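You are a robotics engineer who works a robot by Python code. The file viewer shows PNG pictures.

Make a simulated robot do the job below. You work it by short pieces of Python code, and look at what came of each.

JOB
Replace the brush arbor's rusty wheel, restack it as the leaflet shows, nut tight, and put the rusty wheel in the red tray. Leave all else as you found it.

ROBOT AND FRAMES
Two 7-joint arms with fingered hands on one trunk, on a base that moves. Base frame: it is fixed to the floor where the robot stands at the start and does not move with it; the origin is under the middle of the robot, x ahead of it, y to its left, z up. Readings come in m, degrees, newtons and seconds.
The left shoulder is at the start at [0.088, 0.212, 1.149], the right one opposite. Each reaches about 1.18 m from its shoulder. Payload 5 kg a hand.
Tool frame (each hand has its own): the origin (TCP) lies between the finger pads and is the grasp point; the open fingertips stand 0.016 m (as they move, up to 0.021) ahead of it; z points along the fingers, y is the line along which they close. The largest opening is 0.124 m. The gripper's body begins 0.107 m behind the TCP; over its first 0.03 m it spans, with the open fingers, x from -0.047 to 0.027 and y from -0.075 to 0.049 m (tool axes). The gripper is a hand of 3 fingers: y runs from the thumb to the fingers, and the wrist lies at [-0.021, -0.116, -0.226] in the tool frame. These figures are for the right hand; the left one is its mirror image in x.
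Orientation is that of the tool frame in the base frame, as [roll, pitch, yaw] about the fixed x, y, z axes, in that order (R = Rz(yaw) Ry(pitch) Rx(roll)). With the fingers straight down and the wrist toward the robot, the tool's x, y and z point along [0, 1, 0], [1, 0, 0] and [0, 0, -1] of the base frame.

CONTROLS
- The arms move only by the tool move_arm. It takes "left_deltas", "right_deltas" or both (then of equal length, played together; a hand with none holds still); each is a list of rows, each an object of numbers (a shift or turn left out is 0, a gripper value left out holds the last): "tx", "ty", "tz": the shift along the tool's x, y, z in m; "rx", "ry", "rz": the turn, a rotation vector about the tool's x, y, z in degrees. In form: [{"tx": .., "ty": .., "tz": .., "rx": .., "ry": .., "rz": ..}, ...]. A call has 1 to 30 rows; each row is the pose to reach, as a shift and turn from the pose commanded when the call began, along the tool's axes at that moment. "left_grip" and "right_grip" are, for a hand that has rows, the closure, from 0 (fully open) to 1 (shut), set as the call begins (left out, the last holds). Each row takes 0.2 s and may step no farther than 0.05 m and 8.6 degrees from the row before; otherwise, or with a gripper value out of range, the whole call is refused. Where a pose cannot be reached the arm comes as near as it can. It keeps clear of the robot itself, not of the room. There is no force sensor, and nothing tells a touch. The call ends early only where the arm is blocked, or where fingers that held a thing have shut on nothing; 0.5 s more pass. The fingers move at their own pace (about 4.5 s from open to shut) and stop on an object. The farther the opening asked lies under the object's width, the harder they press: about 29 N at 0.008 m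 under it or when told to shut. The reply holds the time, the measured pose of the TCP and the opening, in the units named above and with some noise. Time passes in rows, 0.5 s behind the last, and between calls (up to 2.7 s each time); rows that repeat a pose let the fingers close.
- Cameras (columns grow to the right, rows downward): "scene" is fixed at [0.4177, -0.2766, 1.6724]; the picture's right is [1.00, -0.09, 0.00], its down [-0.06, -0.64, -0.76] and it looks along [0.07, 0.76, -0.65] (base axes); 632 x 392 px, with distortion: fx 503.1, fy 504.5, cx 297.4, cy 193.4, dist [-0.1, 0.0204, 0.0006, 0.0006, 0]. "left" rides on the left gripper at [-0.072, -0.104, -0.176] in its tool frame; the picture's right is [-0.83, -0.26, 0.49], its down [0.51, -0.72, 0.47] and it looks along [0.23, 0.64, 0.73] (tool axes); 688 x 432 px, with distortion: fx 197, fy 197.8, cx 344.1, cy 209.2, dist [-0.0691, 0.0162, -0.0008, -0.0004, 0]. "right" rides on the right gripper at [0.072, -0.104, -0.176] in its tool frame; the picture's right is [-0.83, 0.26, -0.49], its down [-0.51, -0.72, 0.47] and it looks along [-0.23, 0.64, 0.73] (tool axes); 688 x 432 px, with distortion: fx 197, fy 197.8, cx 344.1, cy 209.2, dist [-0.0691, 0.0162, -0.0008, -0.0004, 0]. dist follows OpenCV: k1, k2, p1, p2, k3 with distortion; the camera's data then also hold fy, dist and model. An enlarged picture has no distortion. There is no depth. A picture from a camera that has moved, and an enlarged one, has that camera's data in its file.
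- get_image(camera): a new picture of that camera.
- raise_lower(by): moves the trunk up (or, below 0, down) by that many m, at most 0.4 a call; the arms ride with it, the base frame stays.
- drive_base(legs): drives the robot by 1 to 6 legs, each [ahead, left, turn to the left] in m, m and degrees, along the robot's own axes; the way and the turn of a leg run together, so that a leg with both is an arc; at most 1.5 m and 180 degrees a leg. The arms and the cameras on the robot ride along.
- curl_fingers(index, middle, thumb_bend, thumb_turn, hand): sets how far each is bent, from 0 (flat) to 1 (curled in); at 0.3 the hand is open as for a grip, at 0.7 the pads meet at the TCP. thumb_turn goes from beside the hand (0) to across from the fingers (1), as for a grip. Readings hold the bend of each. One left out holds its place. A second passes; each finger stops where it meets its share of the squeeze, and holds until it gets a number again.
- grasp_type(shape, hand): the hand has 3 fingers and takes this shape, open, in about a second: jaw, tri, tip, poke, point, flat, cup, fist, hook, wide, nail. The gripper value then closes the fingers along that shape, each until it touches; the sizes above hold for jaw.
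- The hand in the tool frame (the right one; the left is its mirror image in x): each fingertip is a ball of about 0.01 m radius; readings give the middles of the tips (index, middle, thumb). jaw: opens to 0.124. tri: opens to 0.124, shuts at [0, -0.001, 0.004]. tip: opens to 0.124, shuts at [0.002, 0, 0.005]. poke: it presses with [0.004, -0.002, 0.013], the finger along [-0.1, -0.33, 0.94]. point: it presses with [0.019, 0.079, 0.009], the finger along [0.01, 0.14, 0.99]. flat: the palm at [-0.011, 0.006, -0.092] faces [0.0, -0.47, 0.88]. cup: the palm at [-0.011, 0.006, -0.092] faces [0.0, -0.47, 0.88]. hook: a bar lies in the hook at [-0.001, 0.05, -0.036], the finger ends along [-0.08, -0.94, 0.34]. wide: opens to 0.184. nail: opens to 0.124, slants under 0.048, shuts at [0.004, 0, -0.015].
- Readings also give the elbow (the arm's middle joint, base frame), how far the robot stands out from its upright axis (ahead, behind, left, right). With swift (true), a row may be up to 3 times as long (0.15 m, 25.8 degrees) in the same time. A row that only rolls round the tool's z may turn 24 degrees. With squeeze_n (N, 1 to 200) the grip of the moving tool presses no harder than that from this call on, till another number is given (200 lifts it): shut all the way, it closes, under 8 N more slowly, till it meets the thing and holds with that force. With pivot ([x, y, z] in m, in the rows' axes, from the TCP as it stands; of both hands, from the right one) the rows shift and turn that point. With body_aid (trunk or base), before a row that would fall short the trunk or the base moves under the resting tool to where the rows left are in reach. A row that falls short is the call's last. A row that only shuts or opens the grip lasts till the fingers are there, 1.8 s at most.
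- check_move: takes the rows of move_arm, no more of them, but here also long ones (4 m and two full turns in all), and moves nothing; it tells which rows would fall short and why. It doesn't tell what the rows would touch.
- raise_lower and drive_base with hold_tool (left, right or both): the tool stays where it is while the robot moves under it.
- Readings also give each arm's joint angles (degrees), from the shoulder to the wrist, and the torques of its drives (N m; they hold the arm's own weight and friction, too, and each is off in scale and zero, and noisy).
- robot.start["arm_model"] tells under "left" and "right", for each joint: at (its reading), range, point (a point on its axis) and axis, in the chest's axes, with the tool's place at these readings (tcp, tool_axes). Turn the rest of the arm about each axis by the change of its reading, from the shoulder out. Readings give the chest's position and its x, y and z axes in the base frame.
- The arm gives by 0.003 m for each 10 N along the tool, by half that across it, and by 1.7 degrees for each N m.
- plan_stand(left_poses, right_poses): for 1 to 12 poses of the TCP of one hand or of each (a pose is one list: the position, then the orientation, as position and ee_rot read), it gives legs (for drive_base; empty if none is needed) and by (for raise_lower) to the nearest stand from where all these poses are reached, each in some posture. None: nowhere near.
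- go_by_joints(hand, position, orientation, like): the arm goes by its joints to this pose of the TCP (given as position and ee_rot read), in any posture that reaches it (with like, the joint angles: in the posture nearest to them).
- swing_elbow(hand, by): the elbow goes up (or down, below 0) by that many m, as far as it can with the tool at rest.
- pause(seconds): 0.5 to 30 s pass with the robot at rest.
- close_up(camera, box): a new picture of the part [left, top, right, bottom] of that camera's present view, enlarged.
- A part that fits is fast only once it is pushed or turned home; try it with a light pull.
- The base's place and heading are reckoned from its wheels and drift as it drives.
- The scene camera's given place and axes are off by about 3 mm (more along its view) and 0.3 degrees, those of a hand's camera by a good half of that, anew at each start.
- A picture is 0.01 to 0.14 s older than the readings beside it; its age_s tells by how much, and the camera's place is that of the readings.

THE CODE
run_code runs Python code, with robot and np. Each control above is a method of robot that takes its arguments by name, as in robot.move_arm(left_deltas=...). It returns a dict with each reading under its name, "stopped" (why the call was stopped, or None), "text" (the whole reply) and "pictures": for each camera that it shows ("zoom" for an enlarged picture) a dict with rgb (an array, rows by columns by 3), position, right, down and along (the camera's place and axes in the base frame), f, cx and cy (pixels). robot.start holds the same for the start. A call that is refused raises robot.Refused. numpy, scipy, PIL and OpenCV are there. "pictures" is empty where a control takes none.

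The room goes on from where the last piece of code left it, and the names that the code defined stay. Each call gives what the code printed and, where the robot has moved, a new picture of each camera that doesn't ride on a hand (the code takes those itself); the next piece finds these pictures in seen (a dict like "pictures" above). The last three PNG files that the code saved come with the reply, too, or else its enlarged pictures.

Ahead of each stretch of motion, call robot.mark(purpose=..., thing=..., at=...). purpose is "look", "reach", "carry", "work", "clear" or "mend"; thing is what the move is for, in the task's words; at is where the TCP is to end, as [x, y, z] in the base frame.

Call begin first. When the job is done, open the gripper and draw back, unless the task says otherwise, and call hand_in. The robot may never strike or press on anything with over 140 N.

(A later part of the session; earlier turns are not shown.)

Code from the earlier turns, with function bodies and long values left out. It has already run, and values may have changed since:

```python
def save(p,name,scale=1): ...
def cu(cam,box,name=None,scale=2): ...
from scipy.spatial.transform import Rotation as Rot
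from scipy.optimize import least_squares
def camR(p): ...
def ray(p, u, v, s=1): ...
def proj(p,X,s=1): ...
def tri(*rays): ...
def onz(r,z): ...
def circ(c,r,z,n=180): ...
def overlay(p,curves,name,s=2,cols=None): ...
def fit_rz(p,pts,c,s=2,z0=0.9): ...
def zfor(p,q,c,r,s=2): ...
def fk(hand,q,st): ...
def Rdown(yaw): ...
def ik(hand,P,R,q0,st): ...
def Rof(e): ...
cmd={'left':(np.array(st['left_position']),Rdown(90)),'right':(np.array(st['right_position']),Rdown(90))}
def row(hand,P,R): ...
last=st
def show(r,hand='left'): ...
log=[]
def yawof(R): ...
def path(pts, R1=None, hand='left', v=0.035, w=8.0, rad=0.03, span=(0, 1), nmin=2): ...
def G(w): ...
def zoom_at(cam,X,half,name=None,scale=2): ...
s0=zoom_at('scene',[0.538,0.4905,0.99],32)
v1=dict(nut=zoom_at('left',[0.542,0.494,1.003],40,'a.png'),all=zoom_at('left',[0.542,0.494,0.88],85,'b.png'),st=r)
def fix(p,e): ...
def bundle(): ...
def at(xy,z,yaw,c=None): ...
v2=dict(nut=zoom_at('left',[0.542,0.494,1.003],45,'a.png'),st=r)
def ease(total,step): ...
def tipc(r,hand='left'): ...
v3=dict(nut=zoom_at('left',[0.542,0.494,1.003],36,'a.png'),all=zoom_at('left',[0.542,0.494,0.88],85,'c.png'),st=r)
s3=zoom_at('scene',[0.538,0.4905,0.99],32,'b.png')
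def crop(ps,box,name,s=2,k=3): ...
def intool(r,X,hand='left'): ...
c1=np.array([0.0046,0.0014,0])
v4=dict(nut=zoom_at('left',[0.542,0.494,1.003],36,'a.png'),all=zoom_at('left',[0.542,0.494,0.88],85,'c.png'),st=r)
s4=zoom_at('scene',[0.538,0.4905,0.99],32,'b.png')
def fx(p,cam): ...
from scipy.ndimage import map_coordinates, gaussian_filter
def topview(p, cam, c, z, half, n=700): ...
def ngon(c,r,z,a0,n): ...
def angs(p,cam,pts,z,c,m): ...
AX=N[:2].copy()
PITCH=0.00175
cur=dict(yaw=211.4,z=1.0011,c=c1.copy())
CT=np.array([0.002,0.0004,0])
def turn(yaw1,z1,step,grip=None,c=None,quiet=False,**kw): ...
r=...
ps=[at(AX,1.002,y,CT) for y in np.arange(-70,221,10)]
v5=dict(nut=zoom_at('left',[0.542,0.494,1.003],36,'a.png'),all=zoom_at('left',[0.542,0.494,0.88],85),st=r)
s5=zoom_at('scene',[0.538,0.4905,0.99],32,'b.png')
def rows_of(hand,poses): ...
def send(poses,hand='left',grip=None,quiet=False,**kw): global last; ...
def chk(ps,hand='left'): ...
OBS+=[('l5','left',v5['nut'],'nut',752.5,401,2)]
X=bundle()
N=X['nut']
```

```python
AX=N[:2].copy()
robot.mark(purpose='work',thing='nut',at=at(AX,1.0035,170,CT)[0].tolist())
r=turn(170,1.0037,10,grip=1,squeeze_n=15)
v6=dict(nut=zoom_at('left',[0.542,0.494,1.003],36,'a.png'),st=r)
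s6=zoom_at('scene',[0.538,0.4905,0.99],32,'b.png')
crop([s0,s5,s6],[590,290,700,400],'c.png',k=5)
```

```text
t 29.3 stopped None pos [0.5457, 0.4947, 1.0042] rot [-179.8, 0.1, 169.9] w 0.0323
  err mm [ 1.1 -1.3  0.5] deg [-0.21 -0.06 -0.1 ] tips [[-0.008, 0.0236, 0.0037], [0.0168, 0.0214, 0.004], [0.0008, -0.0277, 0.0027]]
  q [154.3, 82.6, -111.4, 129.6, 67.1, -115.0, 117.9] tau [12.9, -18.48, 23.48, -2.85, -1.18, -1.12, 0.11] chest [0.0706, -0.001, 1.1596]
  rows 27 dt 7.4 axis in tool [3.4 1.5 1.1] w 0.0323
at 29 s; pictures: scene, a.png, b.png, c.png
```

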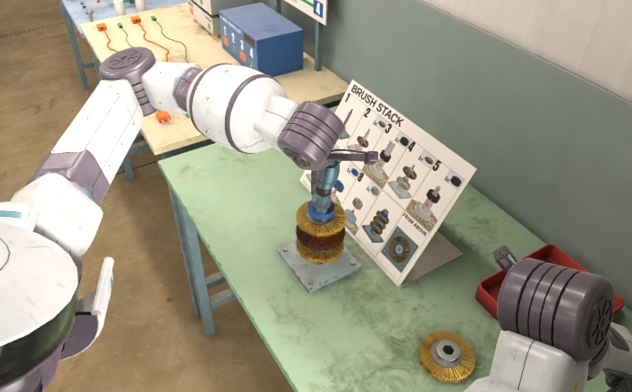

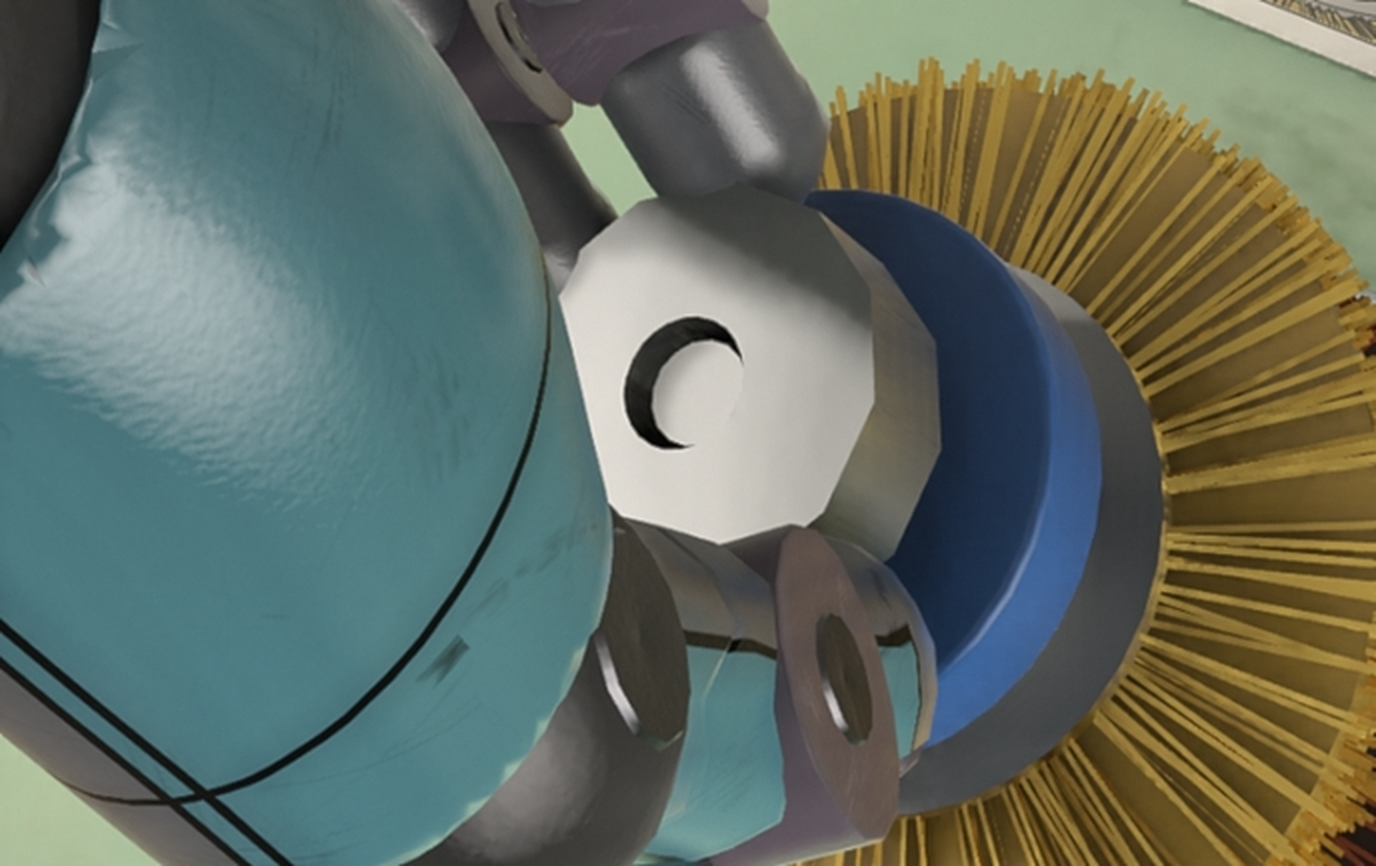

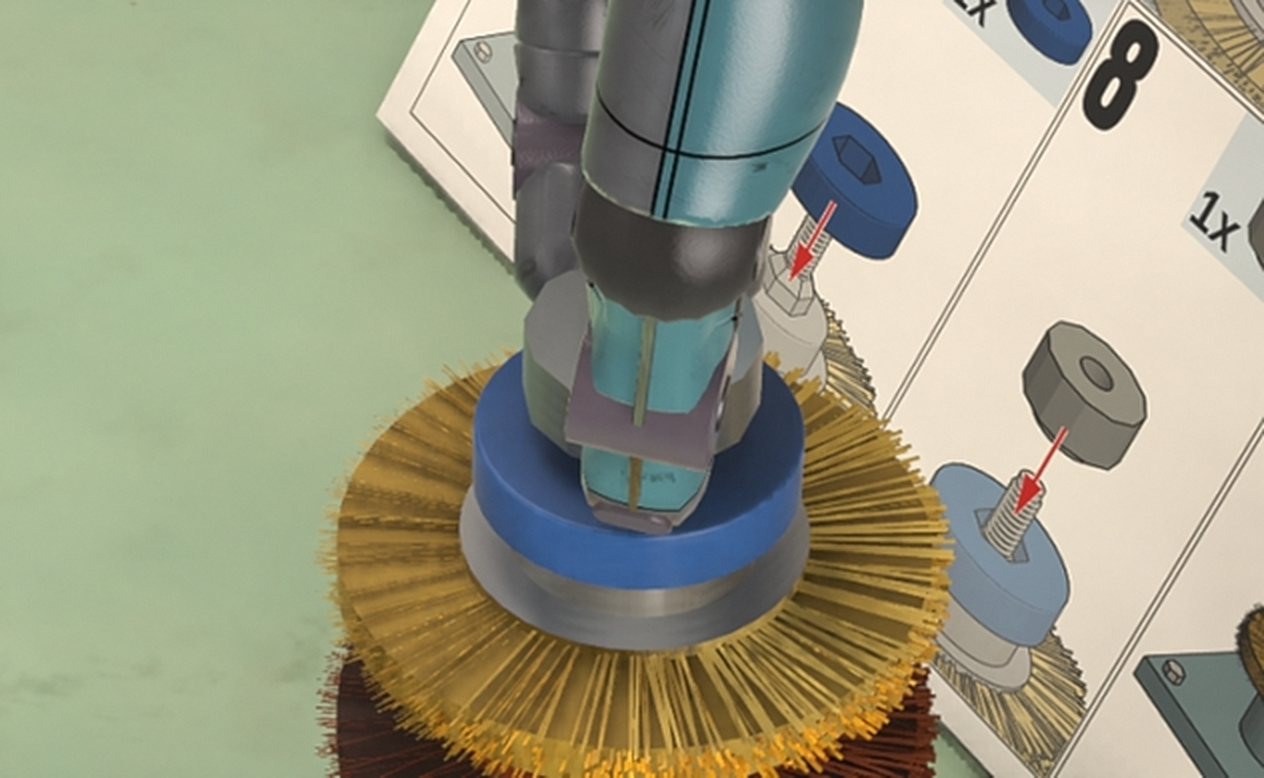

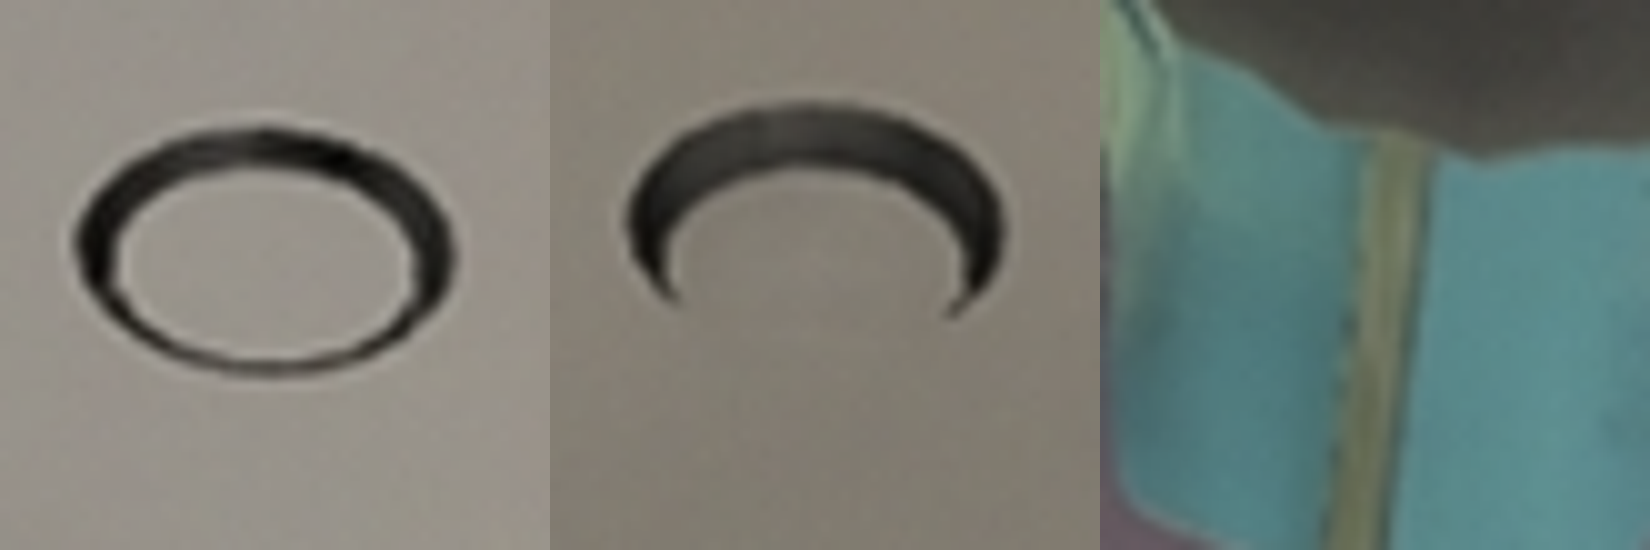

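```python
def samp(p,P,ch=None):
    g=p['rgb'].astype(float); g=g.mean(2) if ch is None else g@np.array(ch); uv=proj(p,P)
    return map_coordinates(g,[uv[:,1],uv[:,0]],order=1,mode='nearest')
def nut_top(p,cam,lo=1.0,hi=1.025):
    q=fx(p,cam); d=N[:2]-q['position'][:2]; a=np.arctan2(d[1],d[0])+np.radians(np.linspace(-70,70,29)); zs_=np.arange(lo,hi,0.0001); sc=[]
    for z in zs_:
        f=lambda r_: samp(q,np.c_[N[0]+r_*np.cos(a),N[1]+r_*np.sin(a),np.full(len(a),z)])
        o,i=f(0.0066),f(0.0059); sc.append(((o-i)/(o+i+10)).mean())
    k=int(np.argmax(sc)); return round(zs_[k],4),round(sc[k],2)
print([nut_top(p,'scene') for p in (s0,s3,s4,s5)])
print([nut_top(v['nut'],'left') for v in (v1,v2,v3,v4,v5,v6)])
ntop=1.006
def stroke_off():
    global ntop
    z=ntop-0.0045
    robot.mark(purpose='reach',thing='nut',at=at(AX,z,-80,CT)[0].tolist())
    turn(-80,z,20,grip=G(0.056),c=CT,quiet=True)
    s=zoom_at('scene',[0.538,0.4905,0.99],32,'b.png'); print(' scene top',nut_top(s,'scene'),last['left_joint angles'])
    robot.mark(purpose='work',thing='nut',at=at(AX,z+0.0027,170,CT)[0].tolist())
    turn(170,z+0.0027,10,grip=1,quiet=True)
    ntop+=PITCH*250/360
    v=zoom_at('left',[0.542,0.494,1.003],36,'a.png'); m=nut_top(v,'left'); print(' expected',round(ntop,4),'hand top',m,last['left_position'],last['left_joint angles'])
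    return m[0]-ntop
for i in range(2):
    if abs(stroke_off())>0.001: break
```

```text
[(np.float64(1.0035), np.float64(0.5)), (np.float64(1.004), np.float64(0.54)), (np.float64(1.0047), np.float64(0.32)), (np.float64(1.0047), np.float64(0.37))]
[(np.float64(1.0037), np.float64(0.6)), (np.float64(1.0039), np.float64(0.47)), (np.float64(1.0052), np.float64(0.52)), (np.float64(1.0048), np.float64(0.25)), (np.float64(1.0049), np.float64(0.14)), (np.float64(1.0069), np.float64(0.28))]
  rows 15 dt 4.9 axis in tool [ 1.9 -0.7  0.4] w 0.0557
 scene top (np.float64(1.0059), np.float64(0.33)) [164.1, 70.0, -131.6, 100.5, 124.7, -115.5, -140.9]
  rows 27 dt 7.4 axis in tool [3.5 0.8 2.4] w 0.0295
 expected 1.0072 hand top (np.float64(1.0084), np.float64(0.62)) [0.546, 0.4954, 1.0055] [154.6, 82.7, -111.7, 129.7, 66.9, -114.8, 118.2]
at 42 s; pictures: scene, b.png, a.png
```

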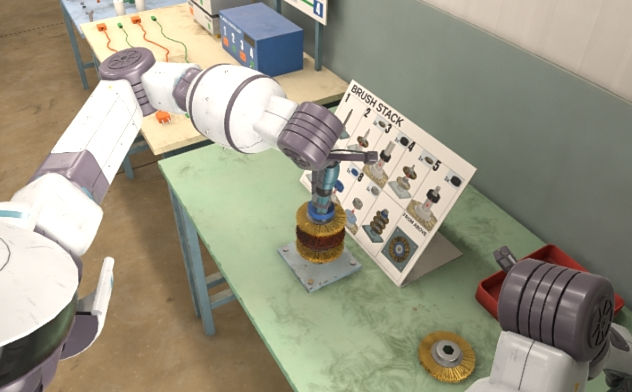

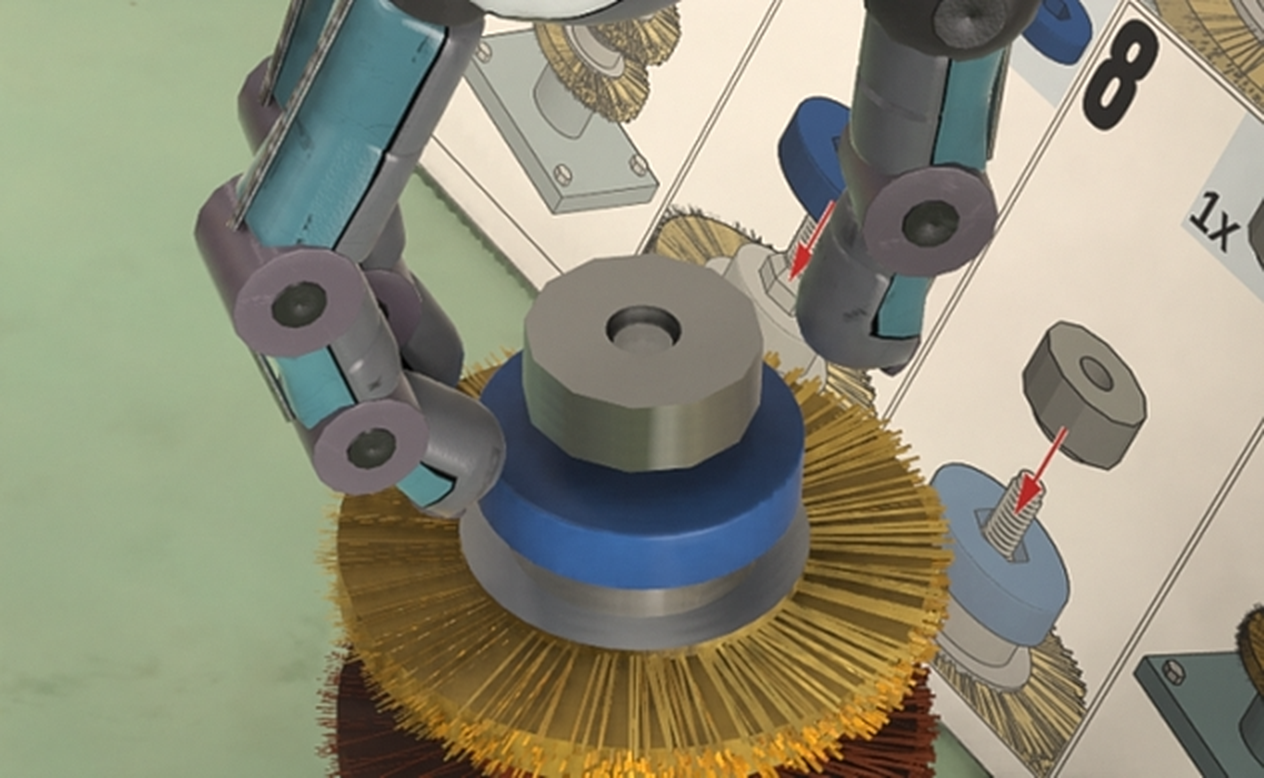

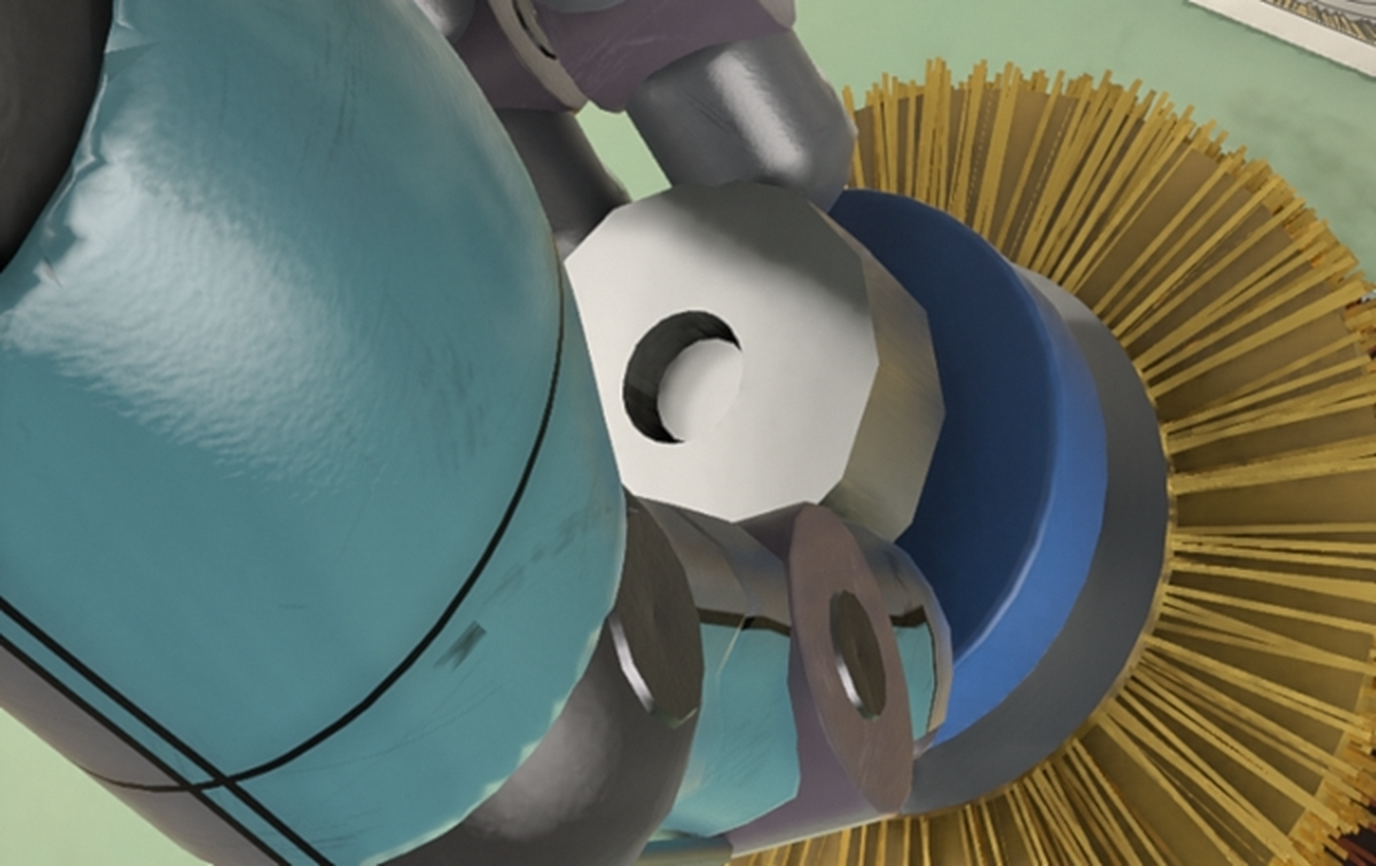

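```python
for i in range(3):
    d=stroke_off()-0.0011; print('dev',round(d,4))
    if abs(d)>0.0007: break
```

```text
rows 15 dt 5.2 axis in tool [4.4 0.5 0.4] w 0.0548
 scene top (np.float64(1.0071), np.float64(0.29)) [164.5, 70.0, -131.8, 100.4, 124.9, -115.4, -140.8]
  rows 27 dt 7.3 axis in tool [3.1 0.5 2.4] w 0.0296
 expected 1.0084 hand top (np.float64(1.0094), np.float64(0.41)) [0.5456, 0.4957, 1.0055] [154.9, 82.6, -112.1, 129.9, 66.7, -115.0, 118.2]
dev -0.0001
  rows 15 dt 5.3 axis in tool [2.  0.1 2. ] w 0.0537
 scene top (np.float64(1.0083), np.float64(0.31)) [165.5, 69.7, -132.9, 100.3, 125.4, -115.4, -141.3]
  rows 27 dt 7.2 axis in tool [3.6 0.5 5. ] w 0.0272
 expected 1.0096 hand top (np.float64(1.0073), np.float64(0.17)) [0.5461, 0.4956, 1.0081] [154.1, 82.5, -111.1, 129.6, 66.9, -115.4, 118.1]
dev -0.0034
at 67 s; pictures: scene, b.png, a.png
```

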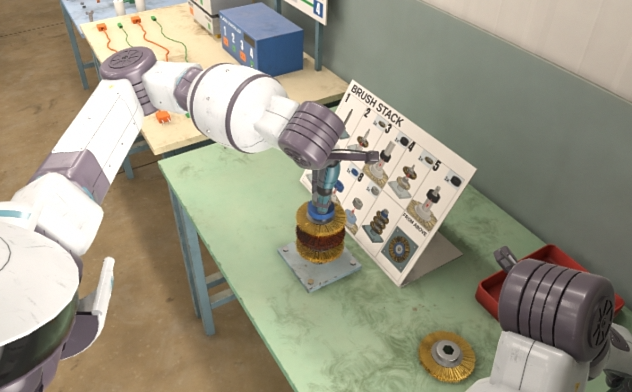

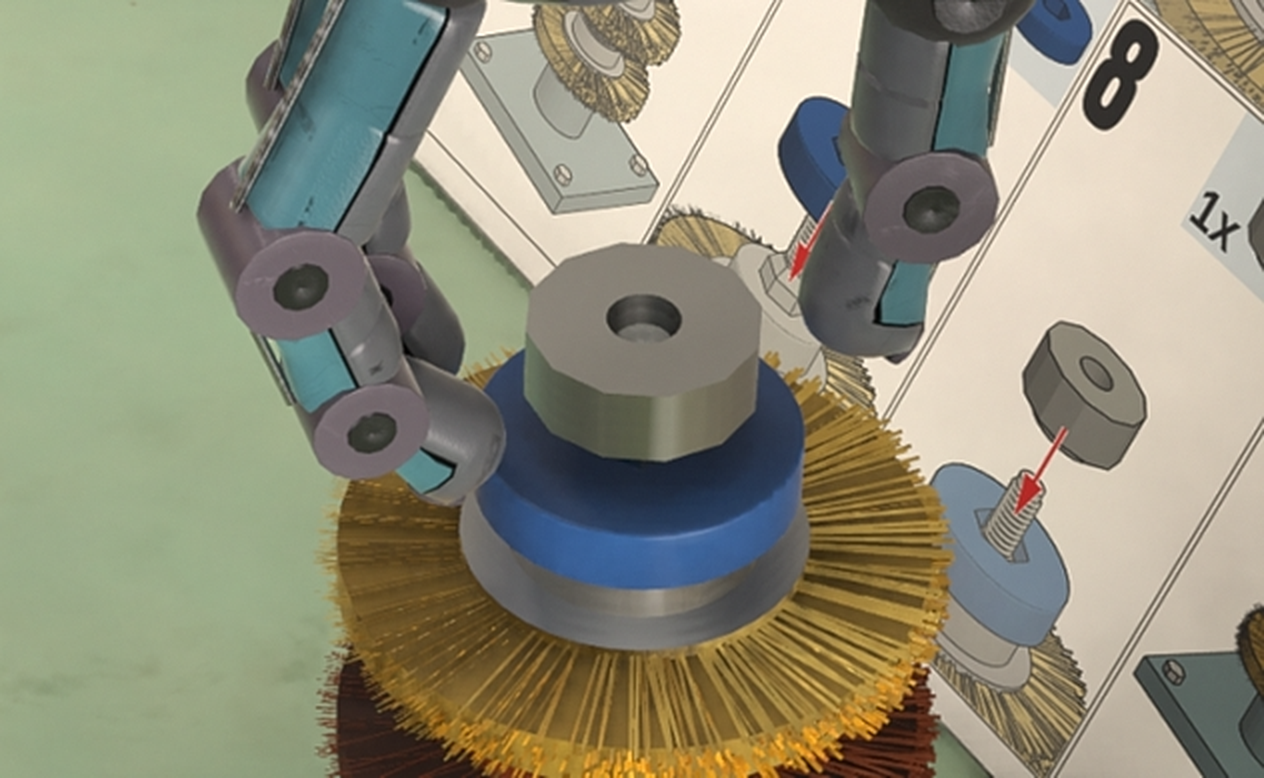

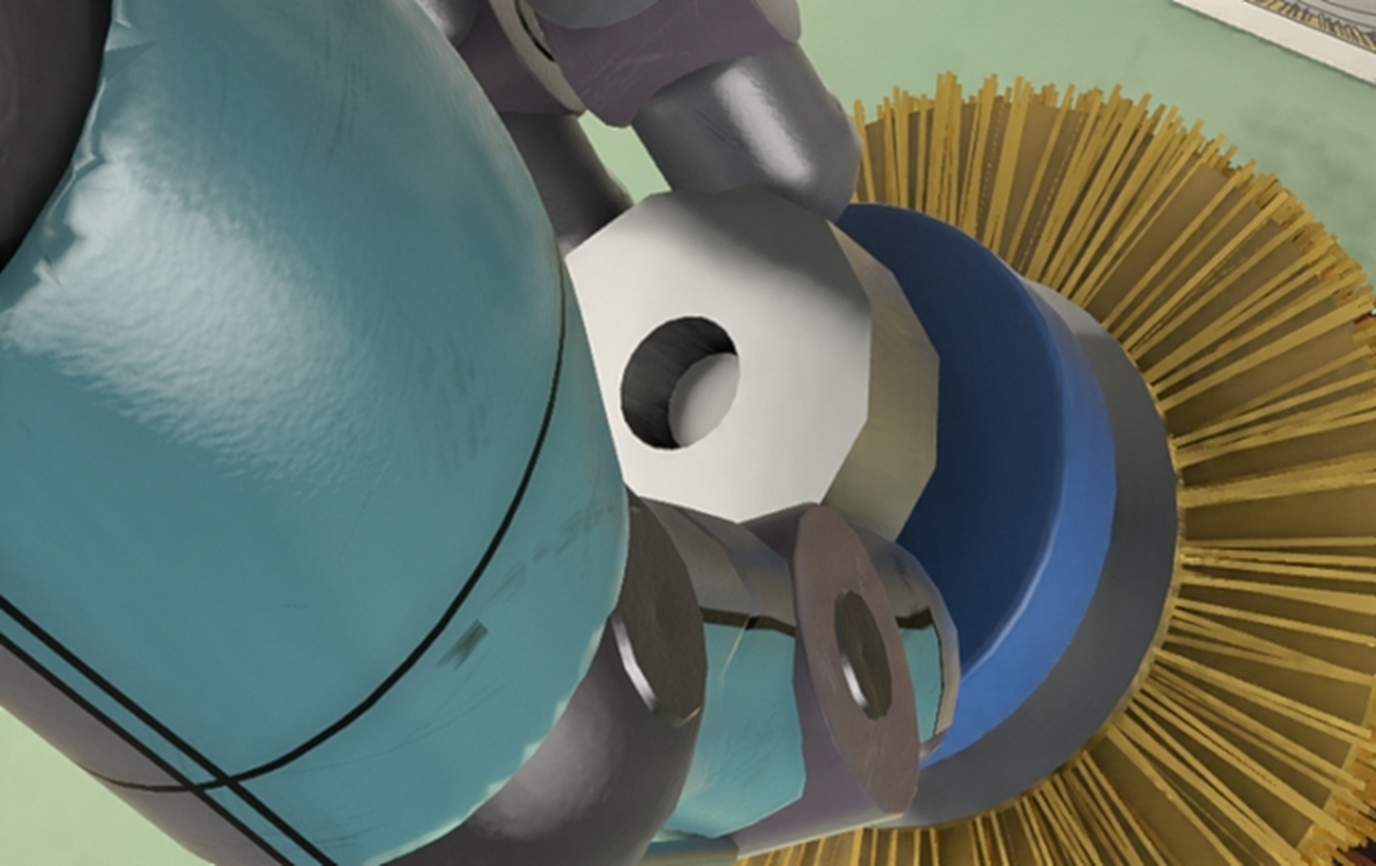

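```python
def sampc(p,P):
    uv=proj(p,P); im=p['rgb'].astype(float)
    return np.stack([map_coordinates(im[...,k],[uv[:,1],uv[:,0]],order=1,mode='nearest') for k in range(3)],-1)
def fit_circle(q,c,r_,z,angs_,search=0.002,freer=False,it=2):
    c=np.array(c[:2],float); a=np.radians(angs_); u=np.c_[np.cos(a),np.sin(a)]
    for _ in range(it):
        ds=np.arange(-search,search+1e-9,0.0001); pts=[]
        P=(c[None,None]+u[:,None]*(r_+ds)[None,:,None]).reshape(-1,2)
        I=sampc(q,np.c_[P,np.full(len(P),z)]).reshape(len(a),len(ds),3)
        g=np.linalg.norm(gaussian_filter(I,(0,1.5,0),order=(0,1,0),mode='nearest'),axis=2)
        pts=c+u*(r_+ds[g.argmax(1)])[:,None]
        f=lambda x:(np.linalg.norm(pts-x[:2],axis=1)-(x[2] if freer else r_))*1000
        o=least_squares(f,np.r_[c,r_],loss='soft_l1',f_scale=0.2,x_scale=0.001); o=least_squares(f,o.x,loss='cauchy',f_scale=0.15,x_scale=0.001); c=o.x[:2]
        if freer: r_=o.x[2]
        search=0.0008
    return c,round(float(r_),5),round(float((np.abs(o.fun)<0.25).mean()),2)
def towards(q,c): d=q['position'][:2]-np.array(c[:2]); return np.degrees(np.arctan2(d[1],d[0]))
def nut_rel(p,zexp):
    q=fx(p,'left'); a=towards(q,N)
    cb,_,k1=fit_circle(q,N,0.00625,zexp,np.arange(0,360,8)); cf,_,k2=fit_circle(q,N,0.03,0.9617,a+np.arange(-45,46,3))
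    d=cb-cf; o=N[:2]-q['position'][:2]; L=np.linalg.norm(o); o/=L
    return round(zexp+(d@o)*(q['position'][2]-zexp)/L,4),round((o[0]*d[1]-o[1]*d[0])*1000,2),k1,k2
print([nut_rel(v['nut'],z) for v,z in ((v3,1.004),(v4,1.0047),(v5,1.0047),(v6,1.0059))])
v=zoom_at('left',[0.542,0.494,1.003],36); print(nut_rel(v,ntop),ntop)
```

```text
[(np.float64(1.0047), np.float64(0.96), 0.51, 0.87), (np.float64(1.0051), np.float64(-0.05), 0.93, 0.94), (np.float64(1.0051), np.float64(-0.13), 0.91, 0.87), (np.float64(1.0064), np.float64(-0.12), 0.91, 0.84)]
(np.float64(1.0096), np.float64(-0.12), 1.0, 0.9) 1.0096458333333336
at 67 s; pictures: 094_zoom.png
```

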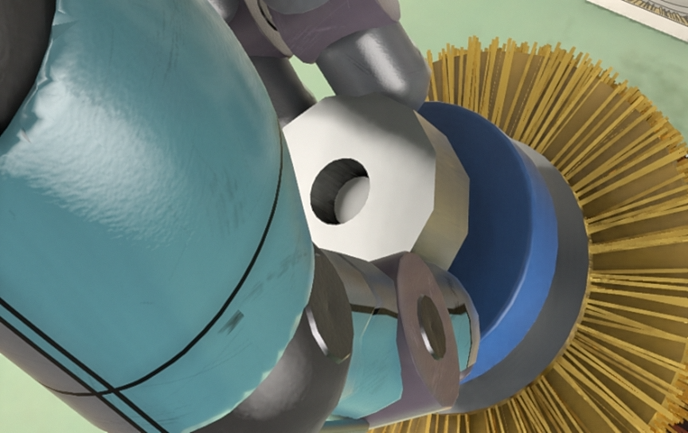

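```python
def stroke_off(extra=0.0015):
    global ntop,v
    z=ntop-0.0045
    robot.mark(purpose='reach',thing='nut',at=at(AX,z,-80,CT)[0].tolist())
    turn(-80,z,20,grip=G(0.056),c=CT,quiet=True)
    s=zoom_at('scene',[0.538,0.4905,0.99],32,'b.png'); m=nut_top(s,'scene'); print(' scene top',m,'expected',round(ntop,4))
    if abs(m[0]-ntop)>0.0005: return 1
    dz=PITCH*250/360
    robot.mark(purpose='work',thing='nut',at=at(AX,z+dz+extra,170,CT)[0].tolist())
    turn(170,z+dz+extra,10,grip=1,quiet=True)
    ntop=m[0]+dz
    v=zoom_at('left',[0.542,0.494,1.003],36,'a.png'); m=nut_rel(v,ntop); print(' expected',round(ntop,4),'hand top',m,last['left_position'],last['left_joint torques'])
    return m[0]-ntop
for i in range(4):
    d=stroke_off(0.002)-0.0002; print('dev',round(d,4))
    if abs(d)>0.0007: break
```

```text
rows 15 dt 5.0 axis in tool [2.4 1.  2. ] w 0.0561
 scene top (np.float64(1.0095), np.float64(0.34)) expected 1.0096
  rows 27 dt 7.5 axis in tool [2.  1.4 6.6] w 0.0293
 expected 1.0107 hand top (np.float64(1.0133), np.float64(-0.7), 1.0, 0.84) [0.5444, 0.4951, 1.0097] [12.7, -20.12, 23.54, -1.81, -1.36, -0.89, 0.19]
dev 0.0024
at 79 s; pictures: scene, b.png, a.png
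```

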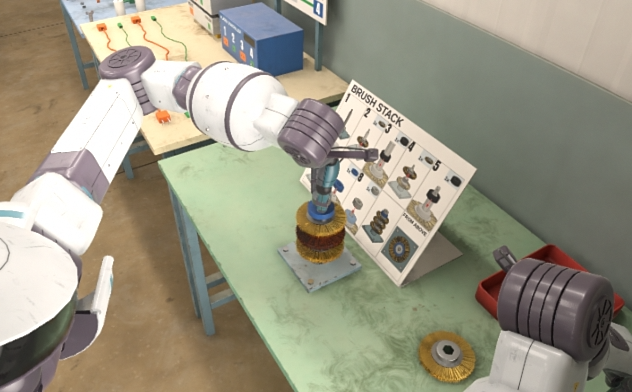

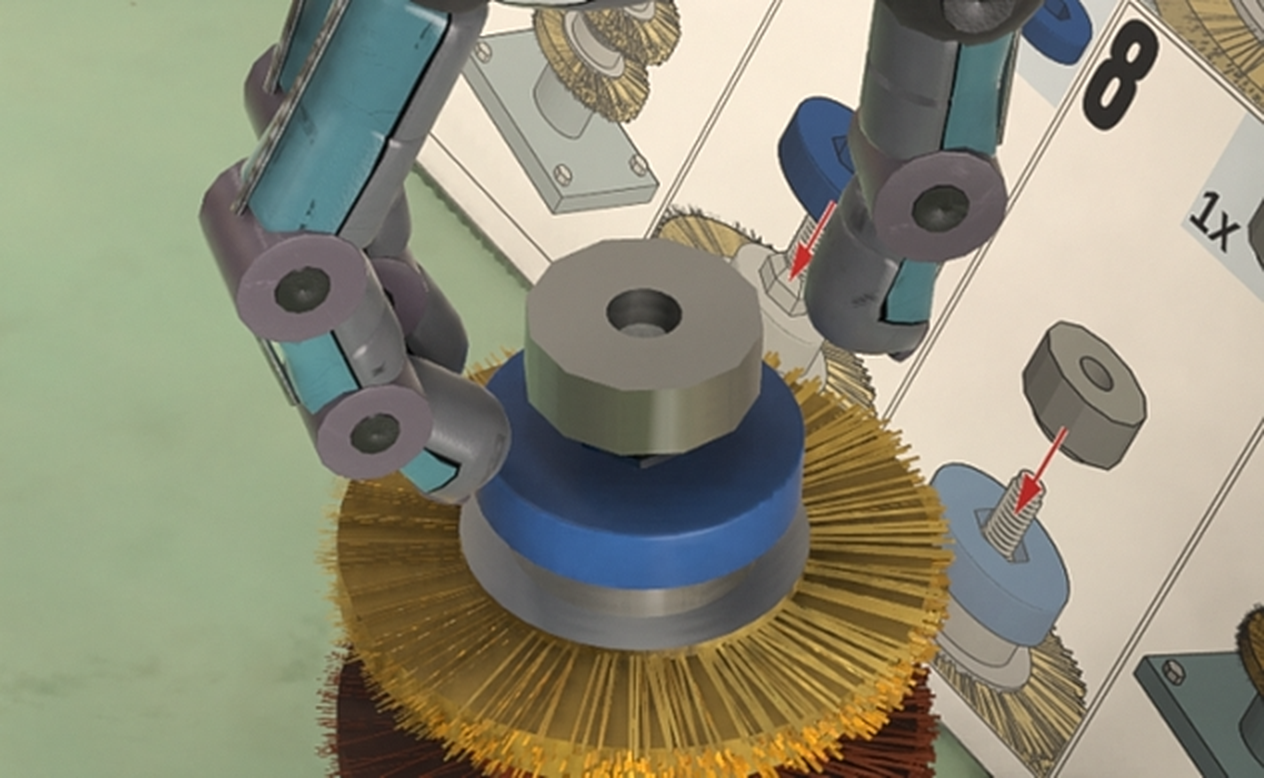

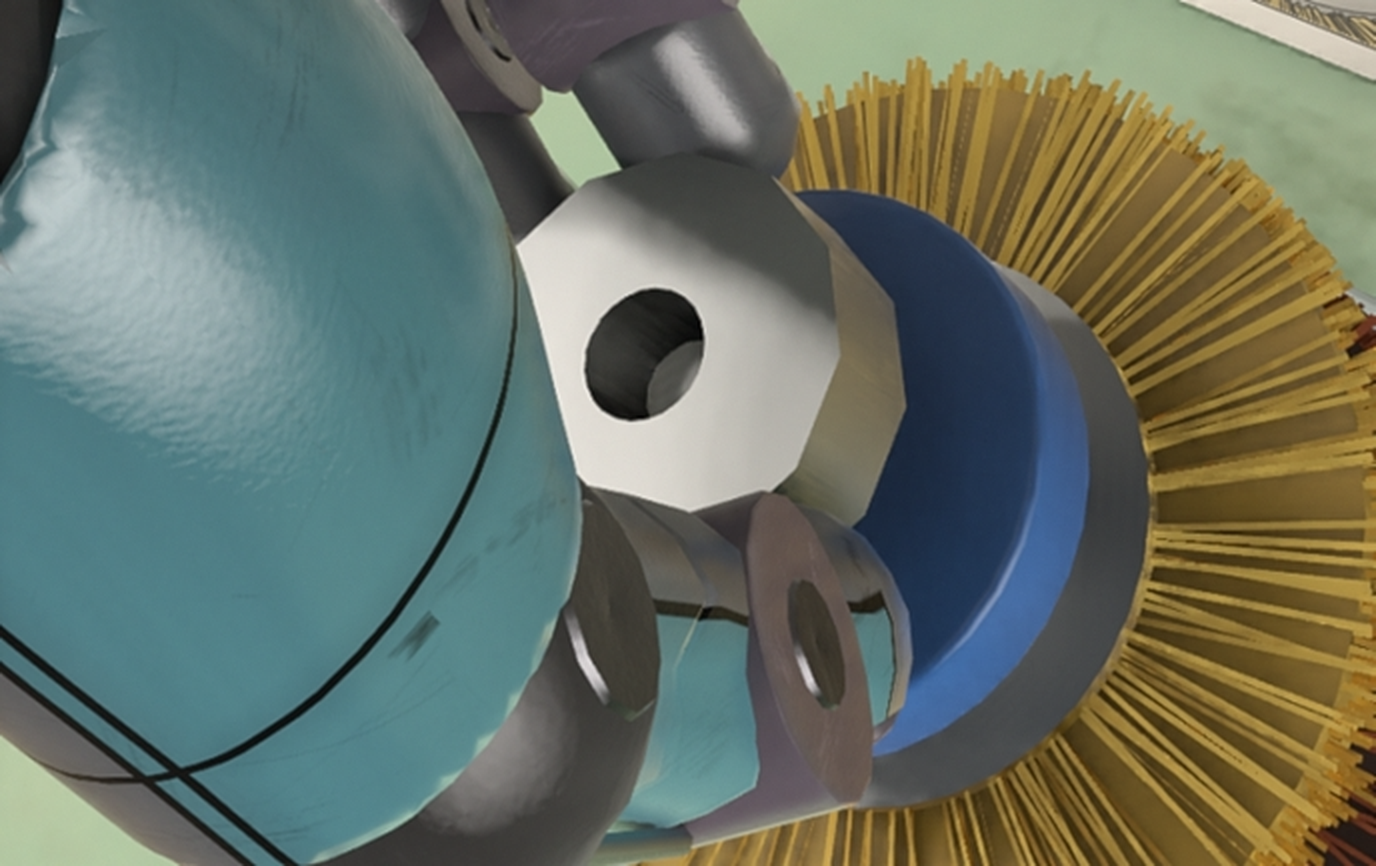

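```python
def balls(r,q,rad=0.0095):
    out=[]
    for t in r['left_fingertips']:
        C=np.array(r['left_position'])+Rof(r['left_ee_rot'])@np.array(t); d=C-q['position']; d/=np.linalg.norm(d)
        a=np.cross(d,[0,0,1]); a/=np.linalg.norm(a); b=np.cross(d,a); th=np.linspace(0,2*np.pi,60)
        out.append(C+rad*(np.outer(np.cos(th),a)+np.outer(np.sin(th),b)))
    return out
q=fx(v5['nut'],'left'); overlay(q,balls(v5['st'],q),'a.png')
q=fx(s5,'scene'); overlay(q,balls(v5['st'],q),'b.png')
q=fx(s3,'scene'); overlay(q,balls(v3['st'],q),'c.png')
print(last['left_fingertips'])
ps=path([np.r_[cmd['left'][0][:2],1.05],[0.595,0.2,0.96],[0.595,0.16,0.92],[0.595,0.16,0.85]],Rdown(90),span=(0.1,0.85)); print(len(ps)); chk(ps)
```

```text
[[-0.0085, 0.0245, 0.0055], [0.0161, 0.0225, 0.0059], [-0.001, -0.0269, 0.003]]
15
left hand would fall short: row 2 (row 2: joint 1, 6 at its end (1 is at the shoulder); short by 0.01 m and 0.0 degrees; another posture of the arm reaches the last pose; with body_aid the robot looks for a place from which the rows are in reach)
at 79 s; pictures: scene, a.png, b.png, c.png
```

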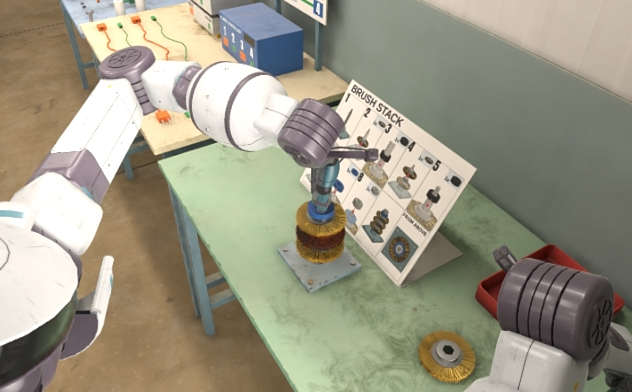

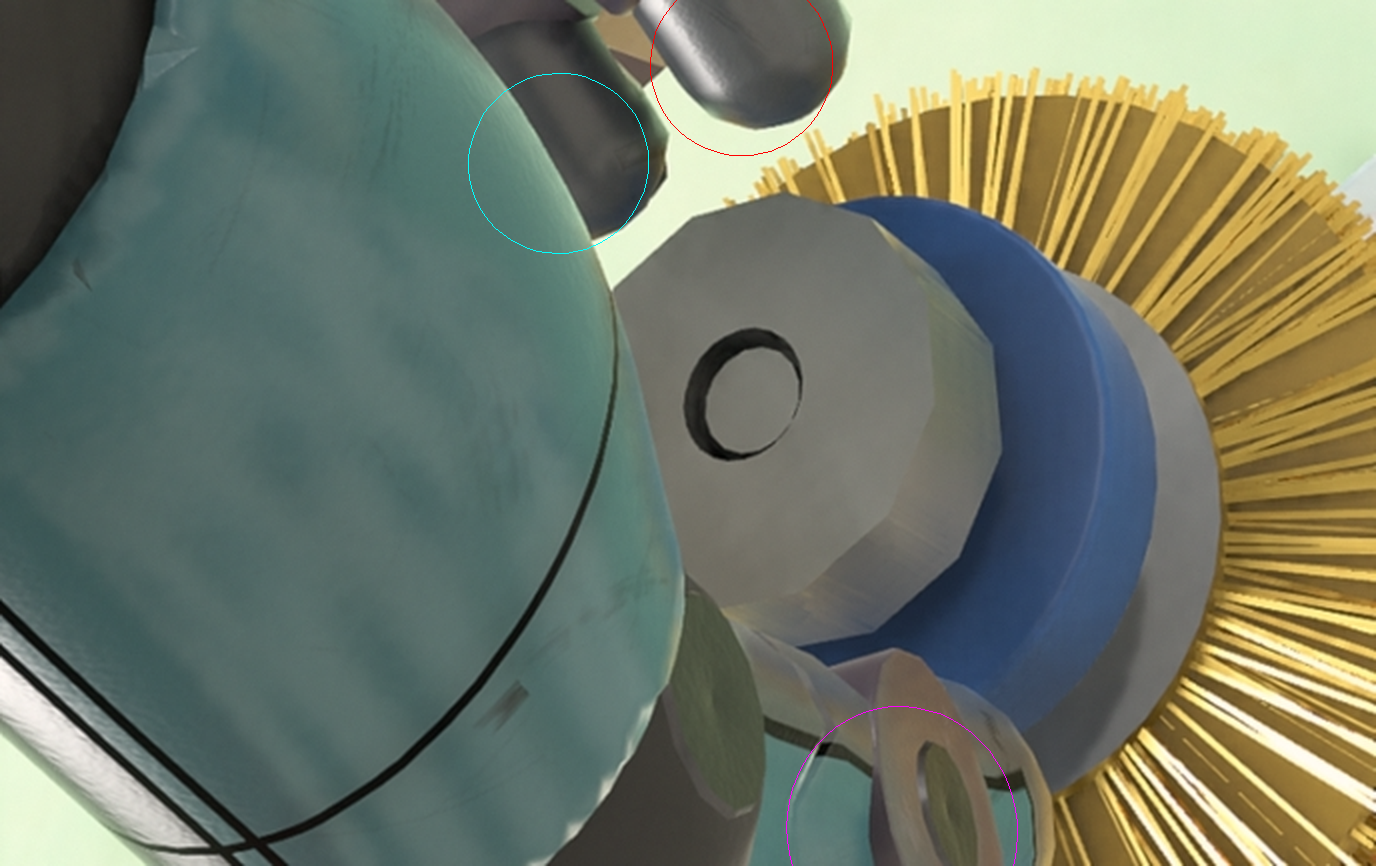

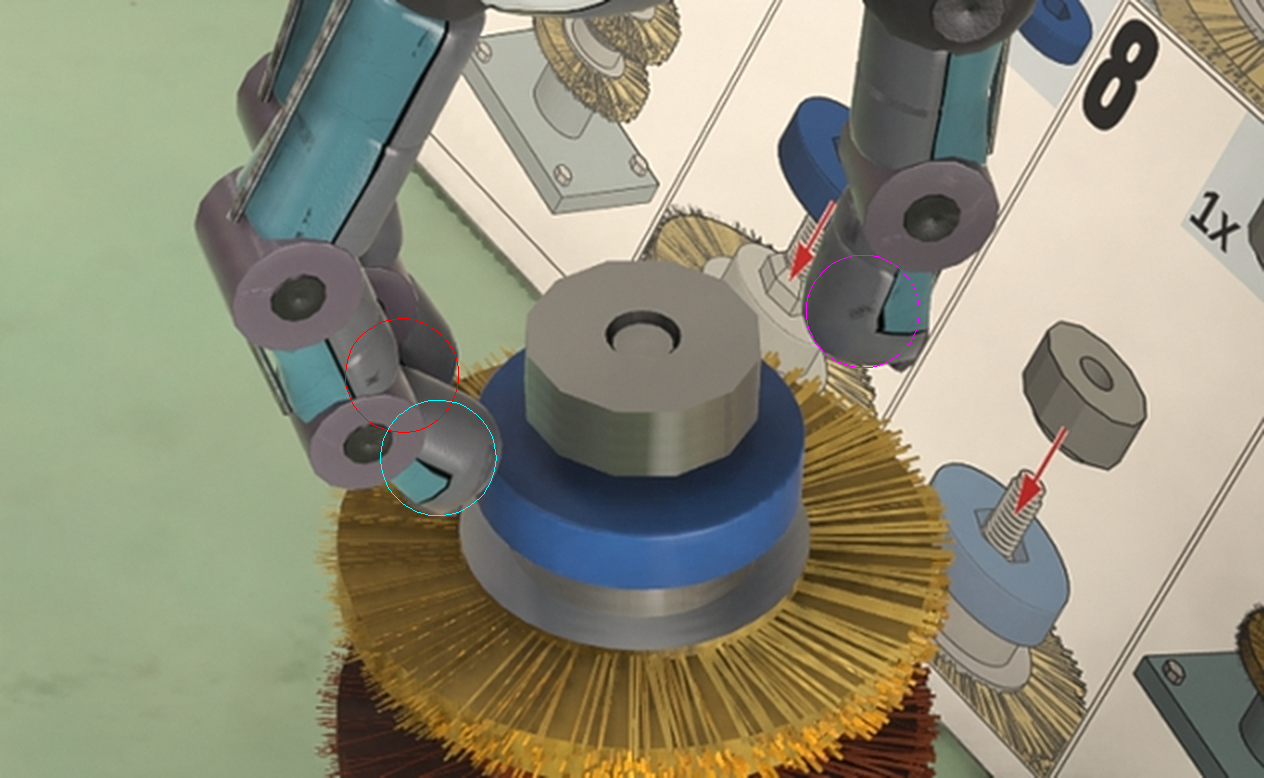

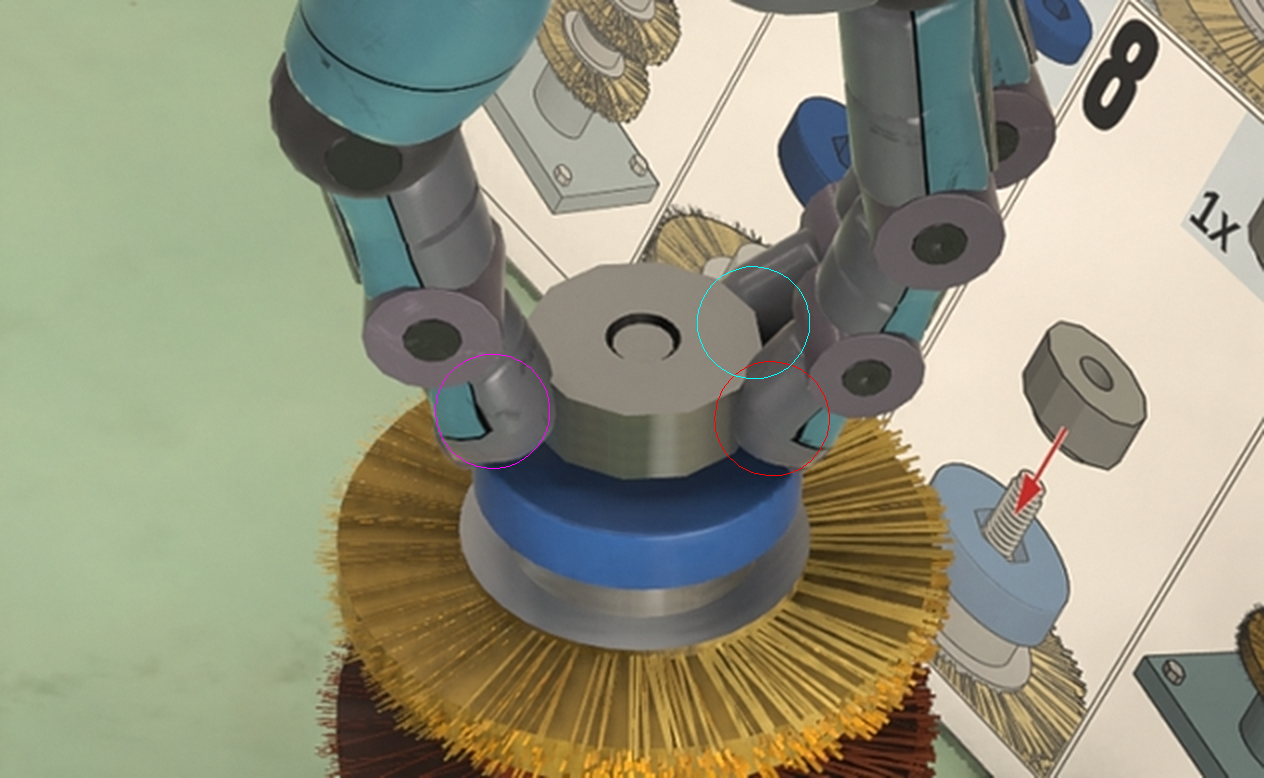

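```python
T=0.8225
SP=dict(nut=np.array([0.595,0.16]),blue=np.array([0.56,0.245]),spacer=np.array([0.535,0.33]),wheel=np.array([0.66,0.325]))
def seq(*parts,hand='left'):
    # chain path builders, each from the end of the one before
    keep=cmd[hand]; out=[]
    for f in parts:
        out+=f(); cmd[hand]=out[-1]
    cmd[hand]=keep; return out
z0=cmd['left'][0][2]
lift=[at(AX,z0+dz,y,CT) for dz,y in ((0.004,169),(0.010,165),(0.020,159),(0.032,152))]
ps=seq(lambda:lift,lambda:path([[0.56,0.38,1.04],[0.595,0.16,0.90],[0.595,0.16,0.85]],Rdown(90),span=(0,0.85),rad=0.05))
print(len(ps)); chk(ps)
```

```text
18
every row is in reach
at 79 s; pictures: scene
```

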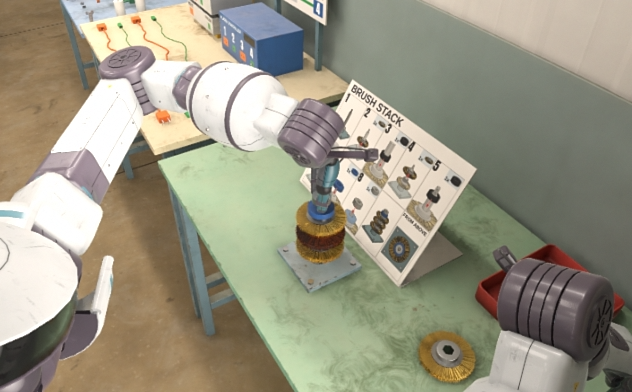

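```python
robot.mark(purpose='carry',thing='nut',at=[0.595,0.16,0.837])
r=send(ps)
v7=dict(nut=zoom_at('left',[0.595,0.16,0.85],40,'a.png'),all=robot.get_image(camera='left')['pictures']['left'],st=r)
s7=zoom_at('scene',[0.538,0.4905,0.99],32,'b.png')
save(v7['all'],'c.png',2)
```

```text
t 83.2 stopped None pos [0.5941, 0.1601, 0.8505] rot [179.9, 0.1, 90.2] w 0.03
  err mm [-0.9  0.1  0.5] deg [-0.1 -0.1  0.2] tips [[-0.0072, 0.0251, 0.0047], [0.015, 0.0232, 0.0039], [-0.001, -0.026, 0.0034]]
  q [130.5, 58.0, -110.0, 138.1, 44.3, -74.6, 89.8] tau [19.77, -5.43, 23.57, 0.73, -1.24, 0.41, 0.14] chest [0.0715, -0.0004, 1.1591]
at 83 s; pictures: scene, a.png, b.png, c.png
```

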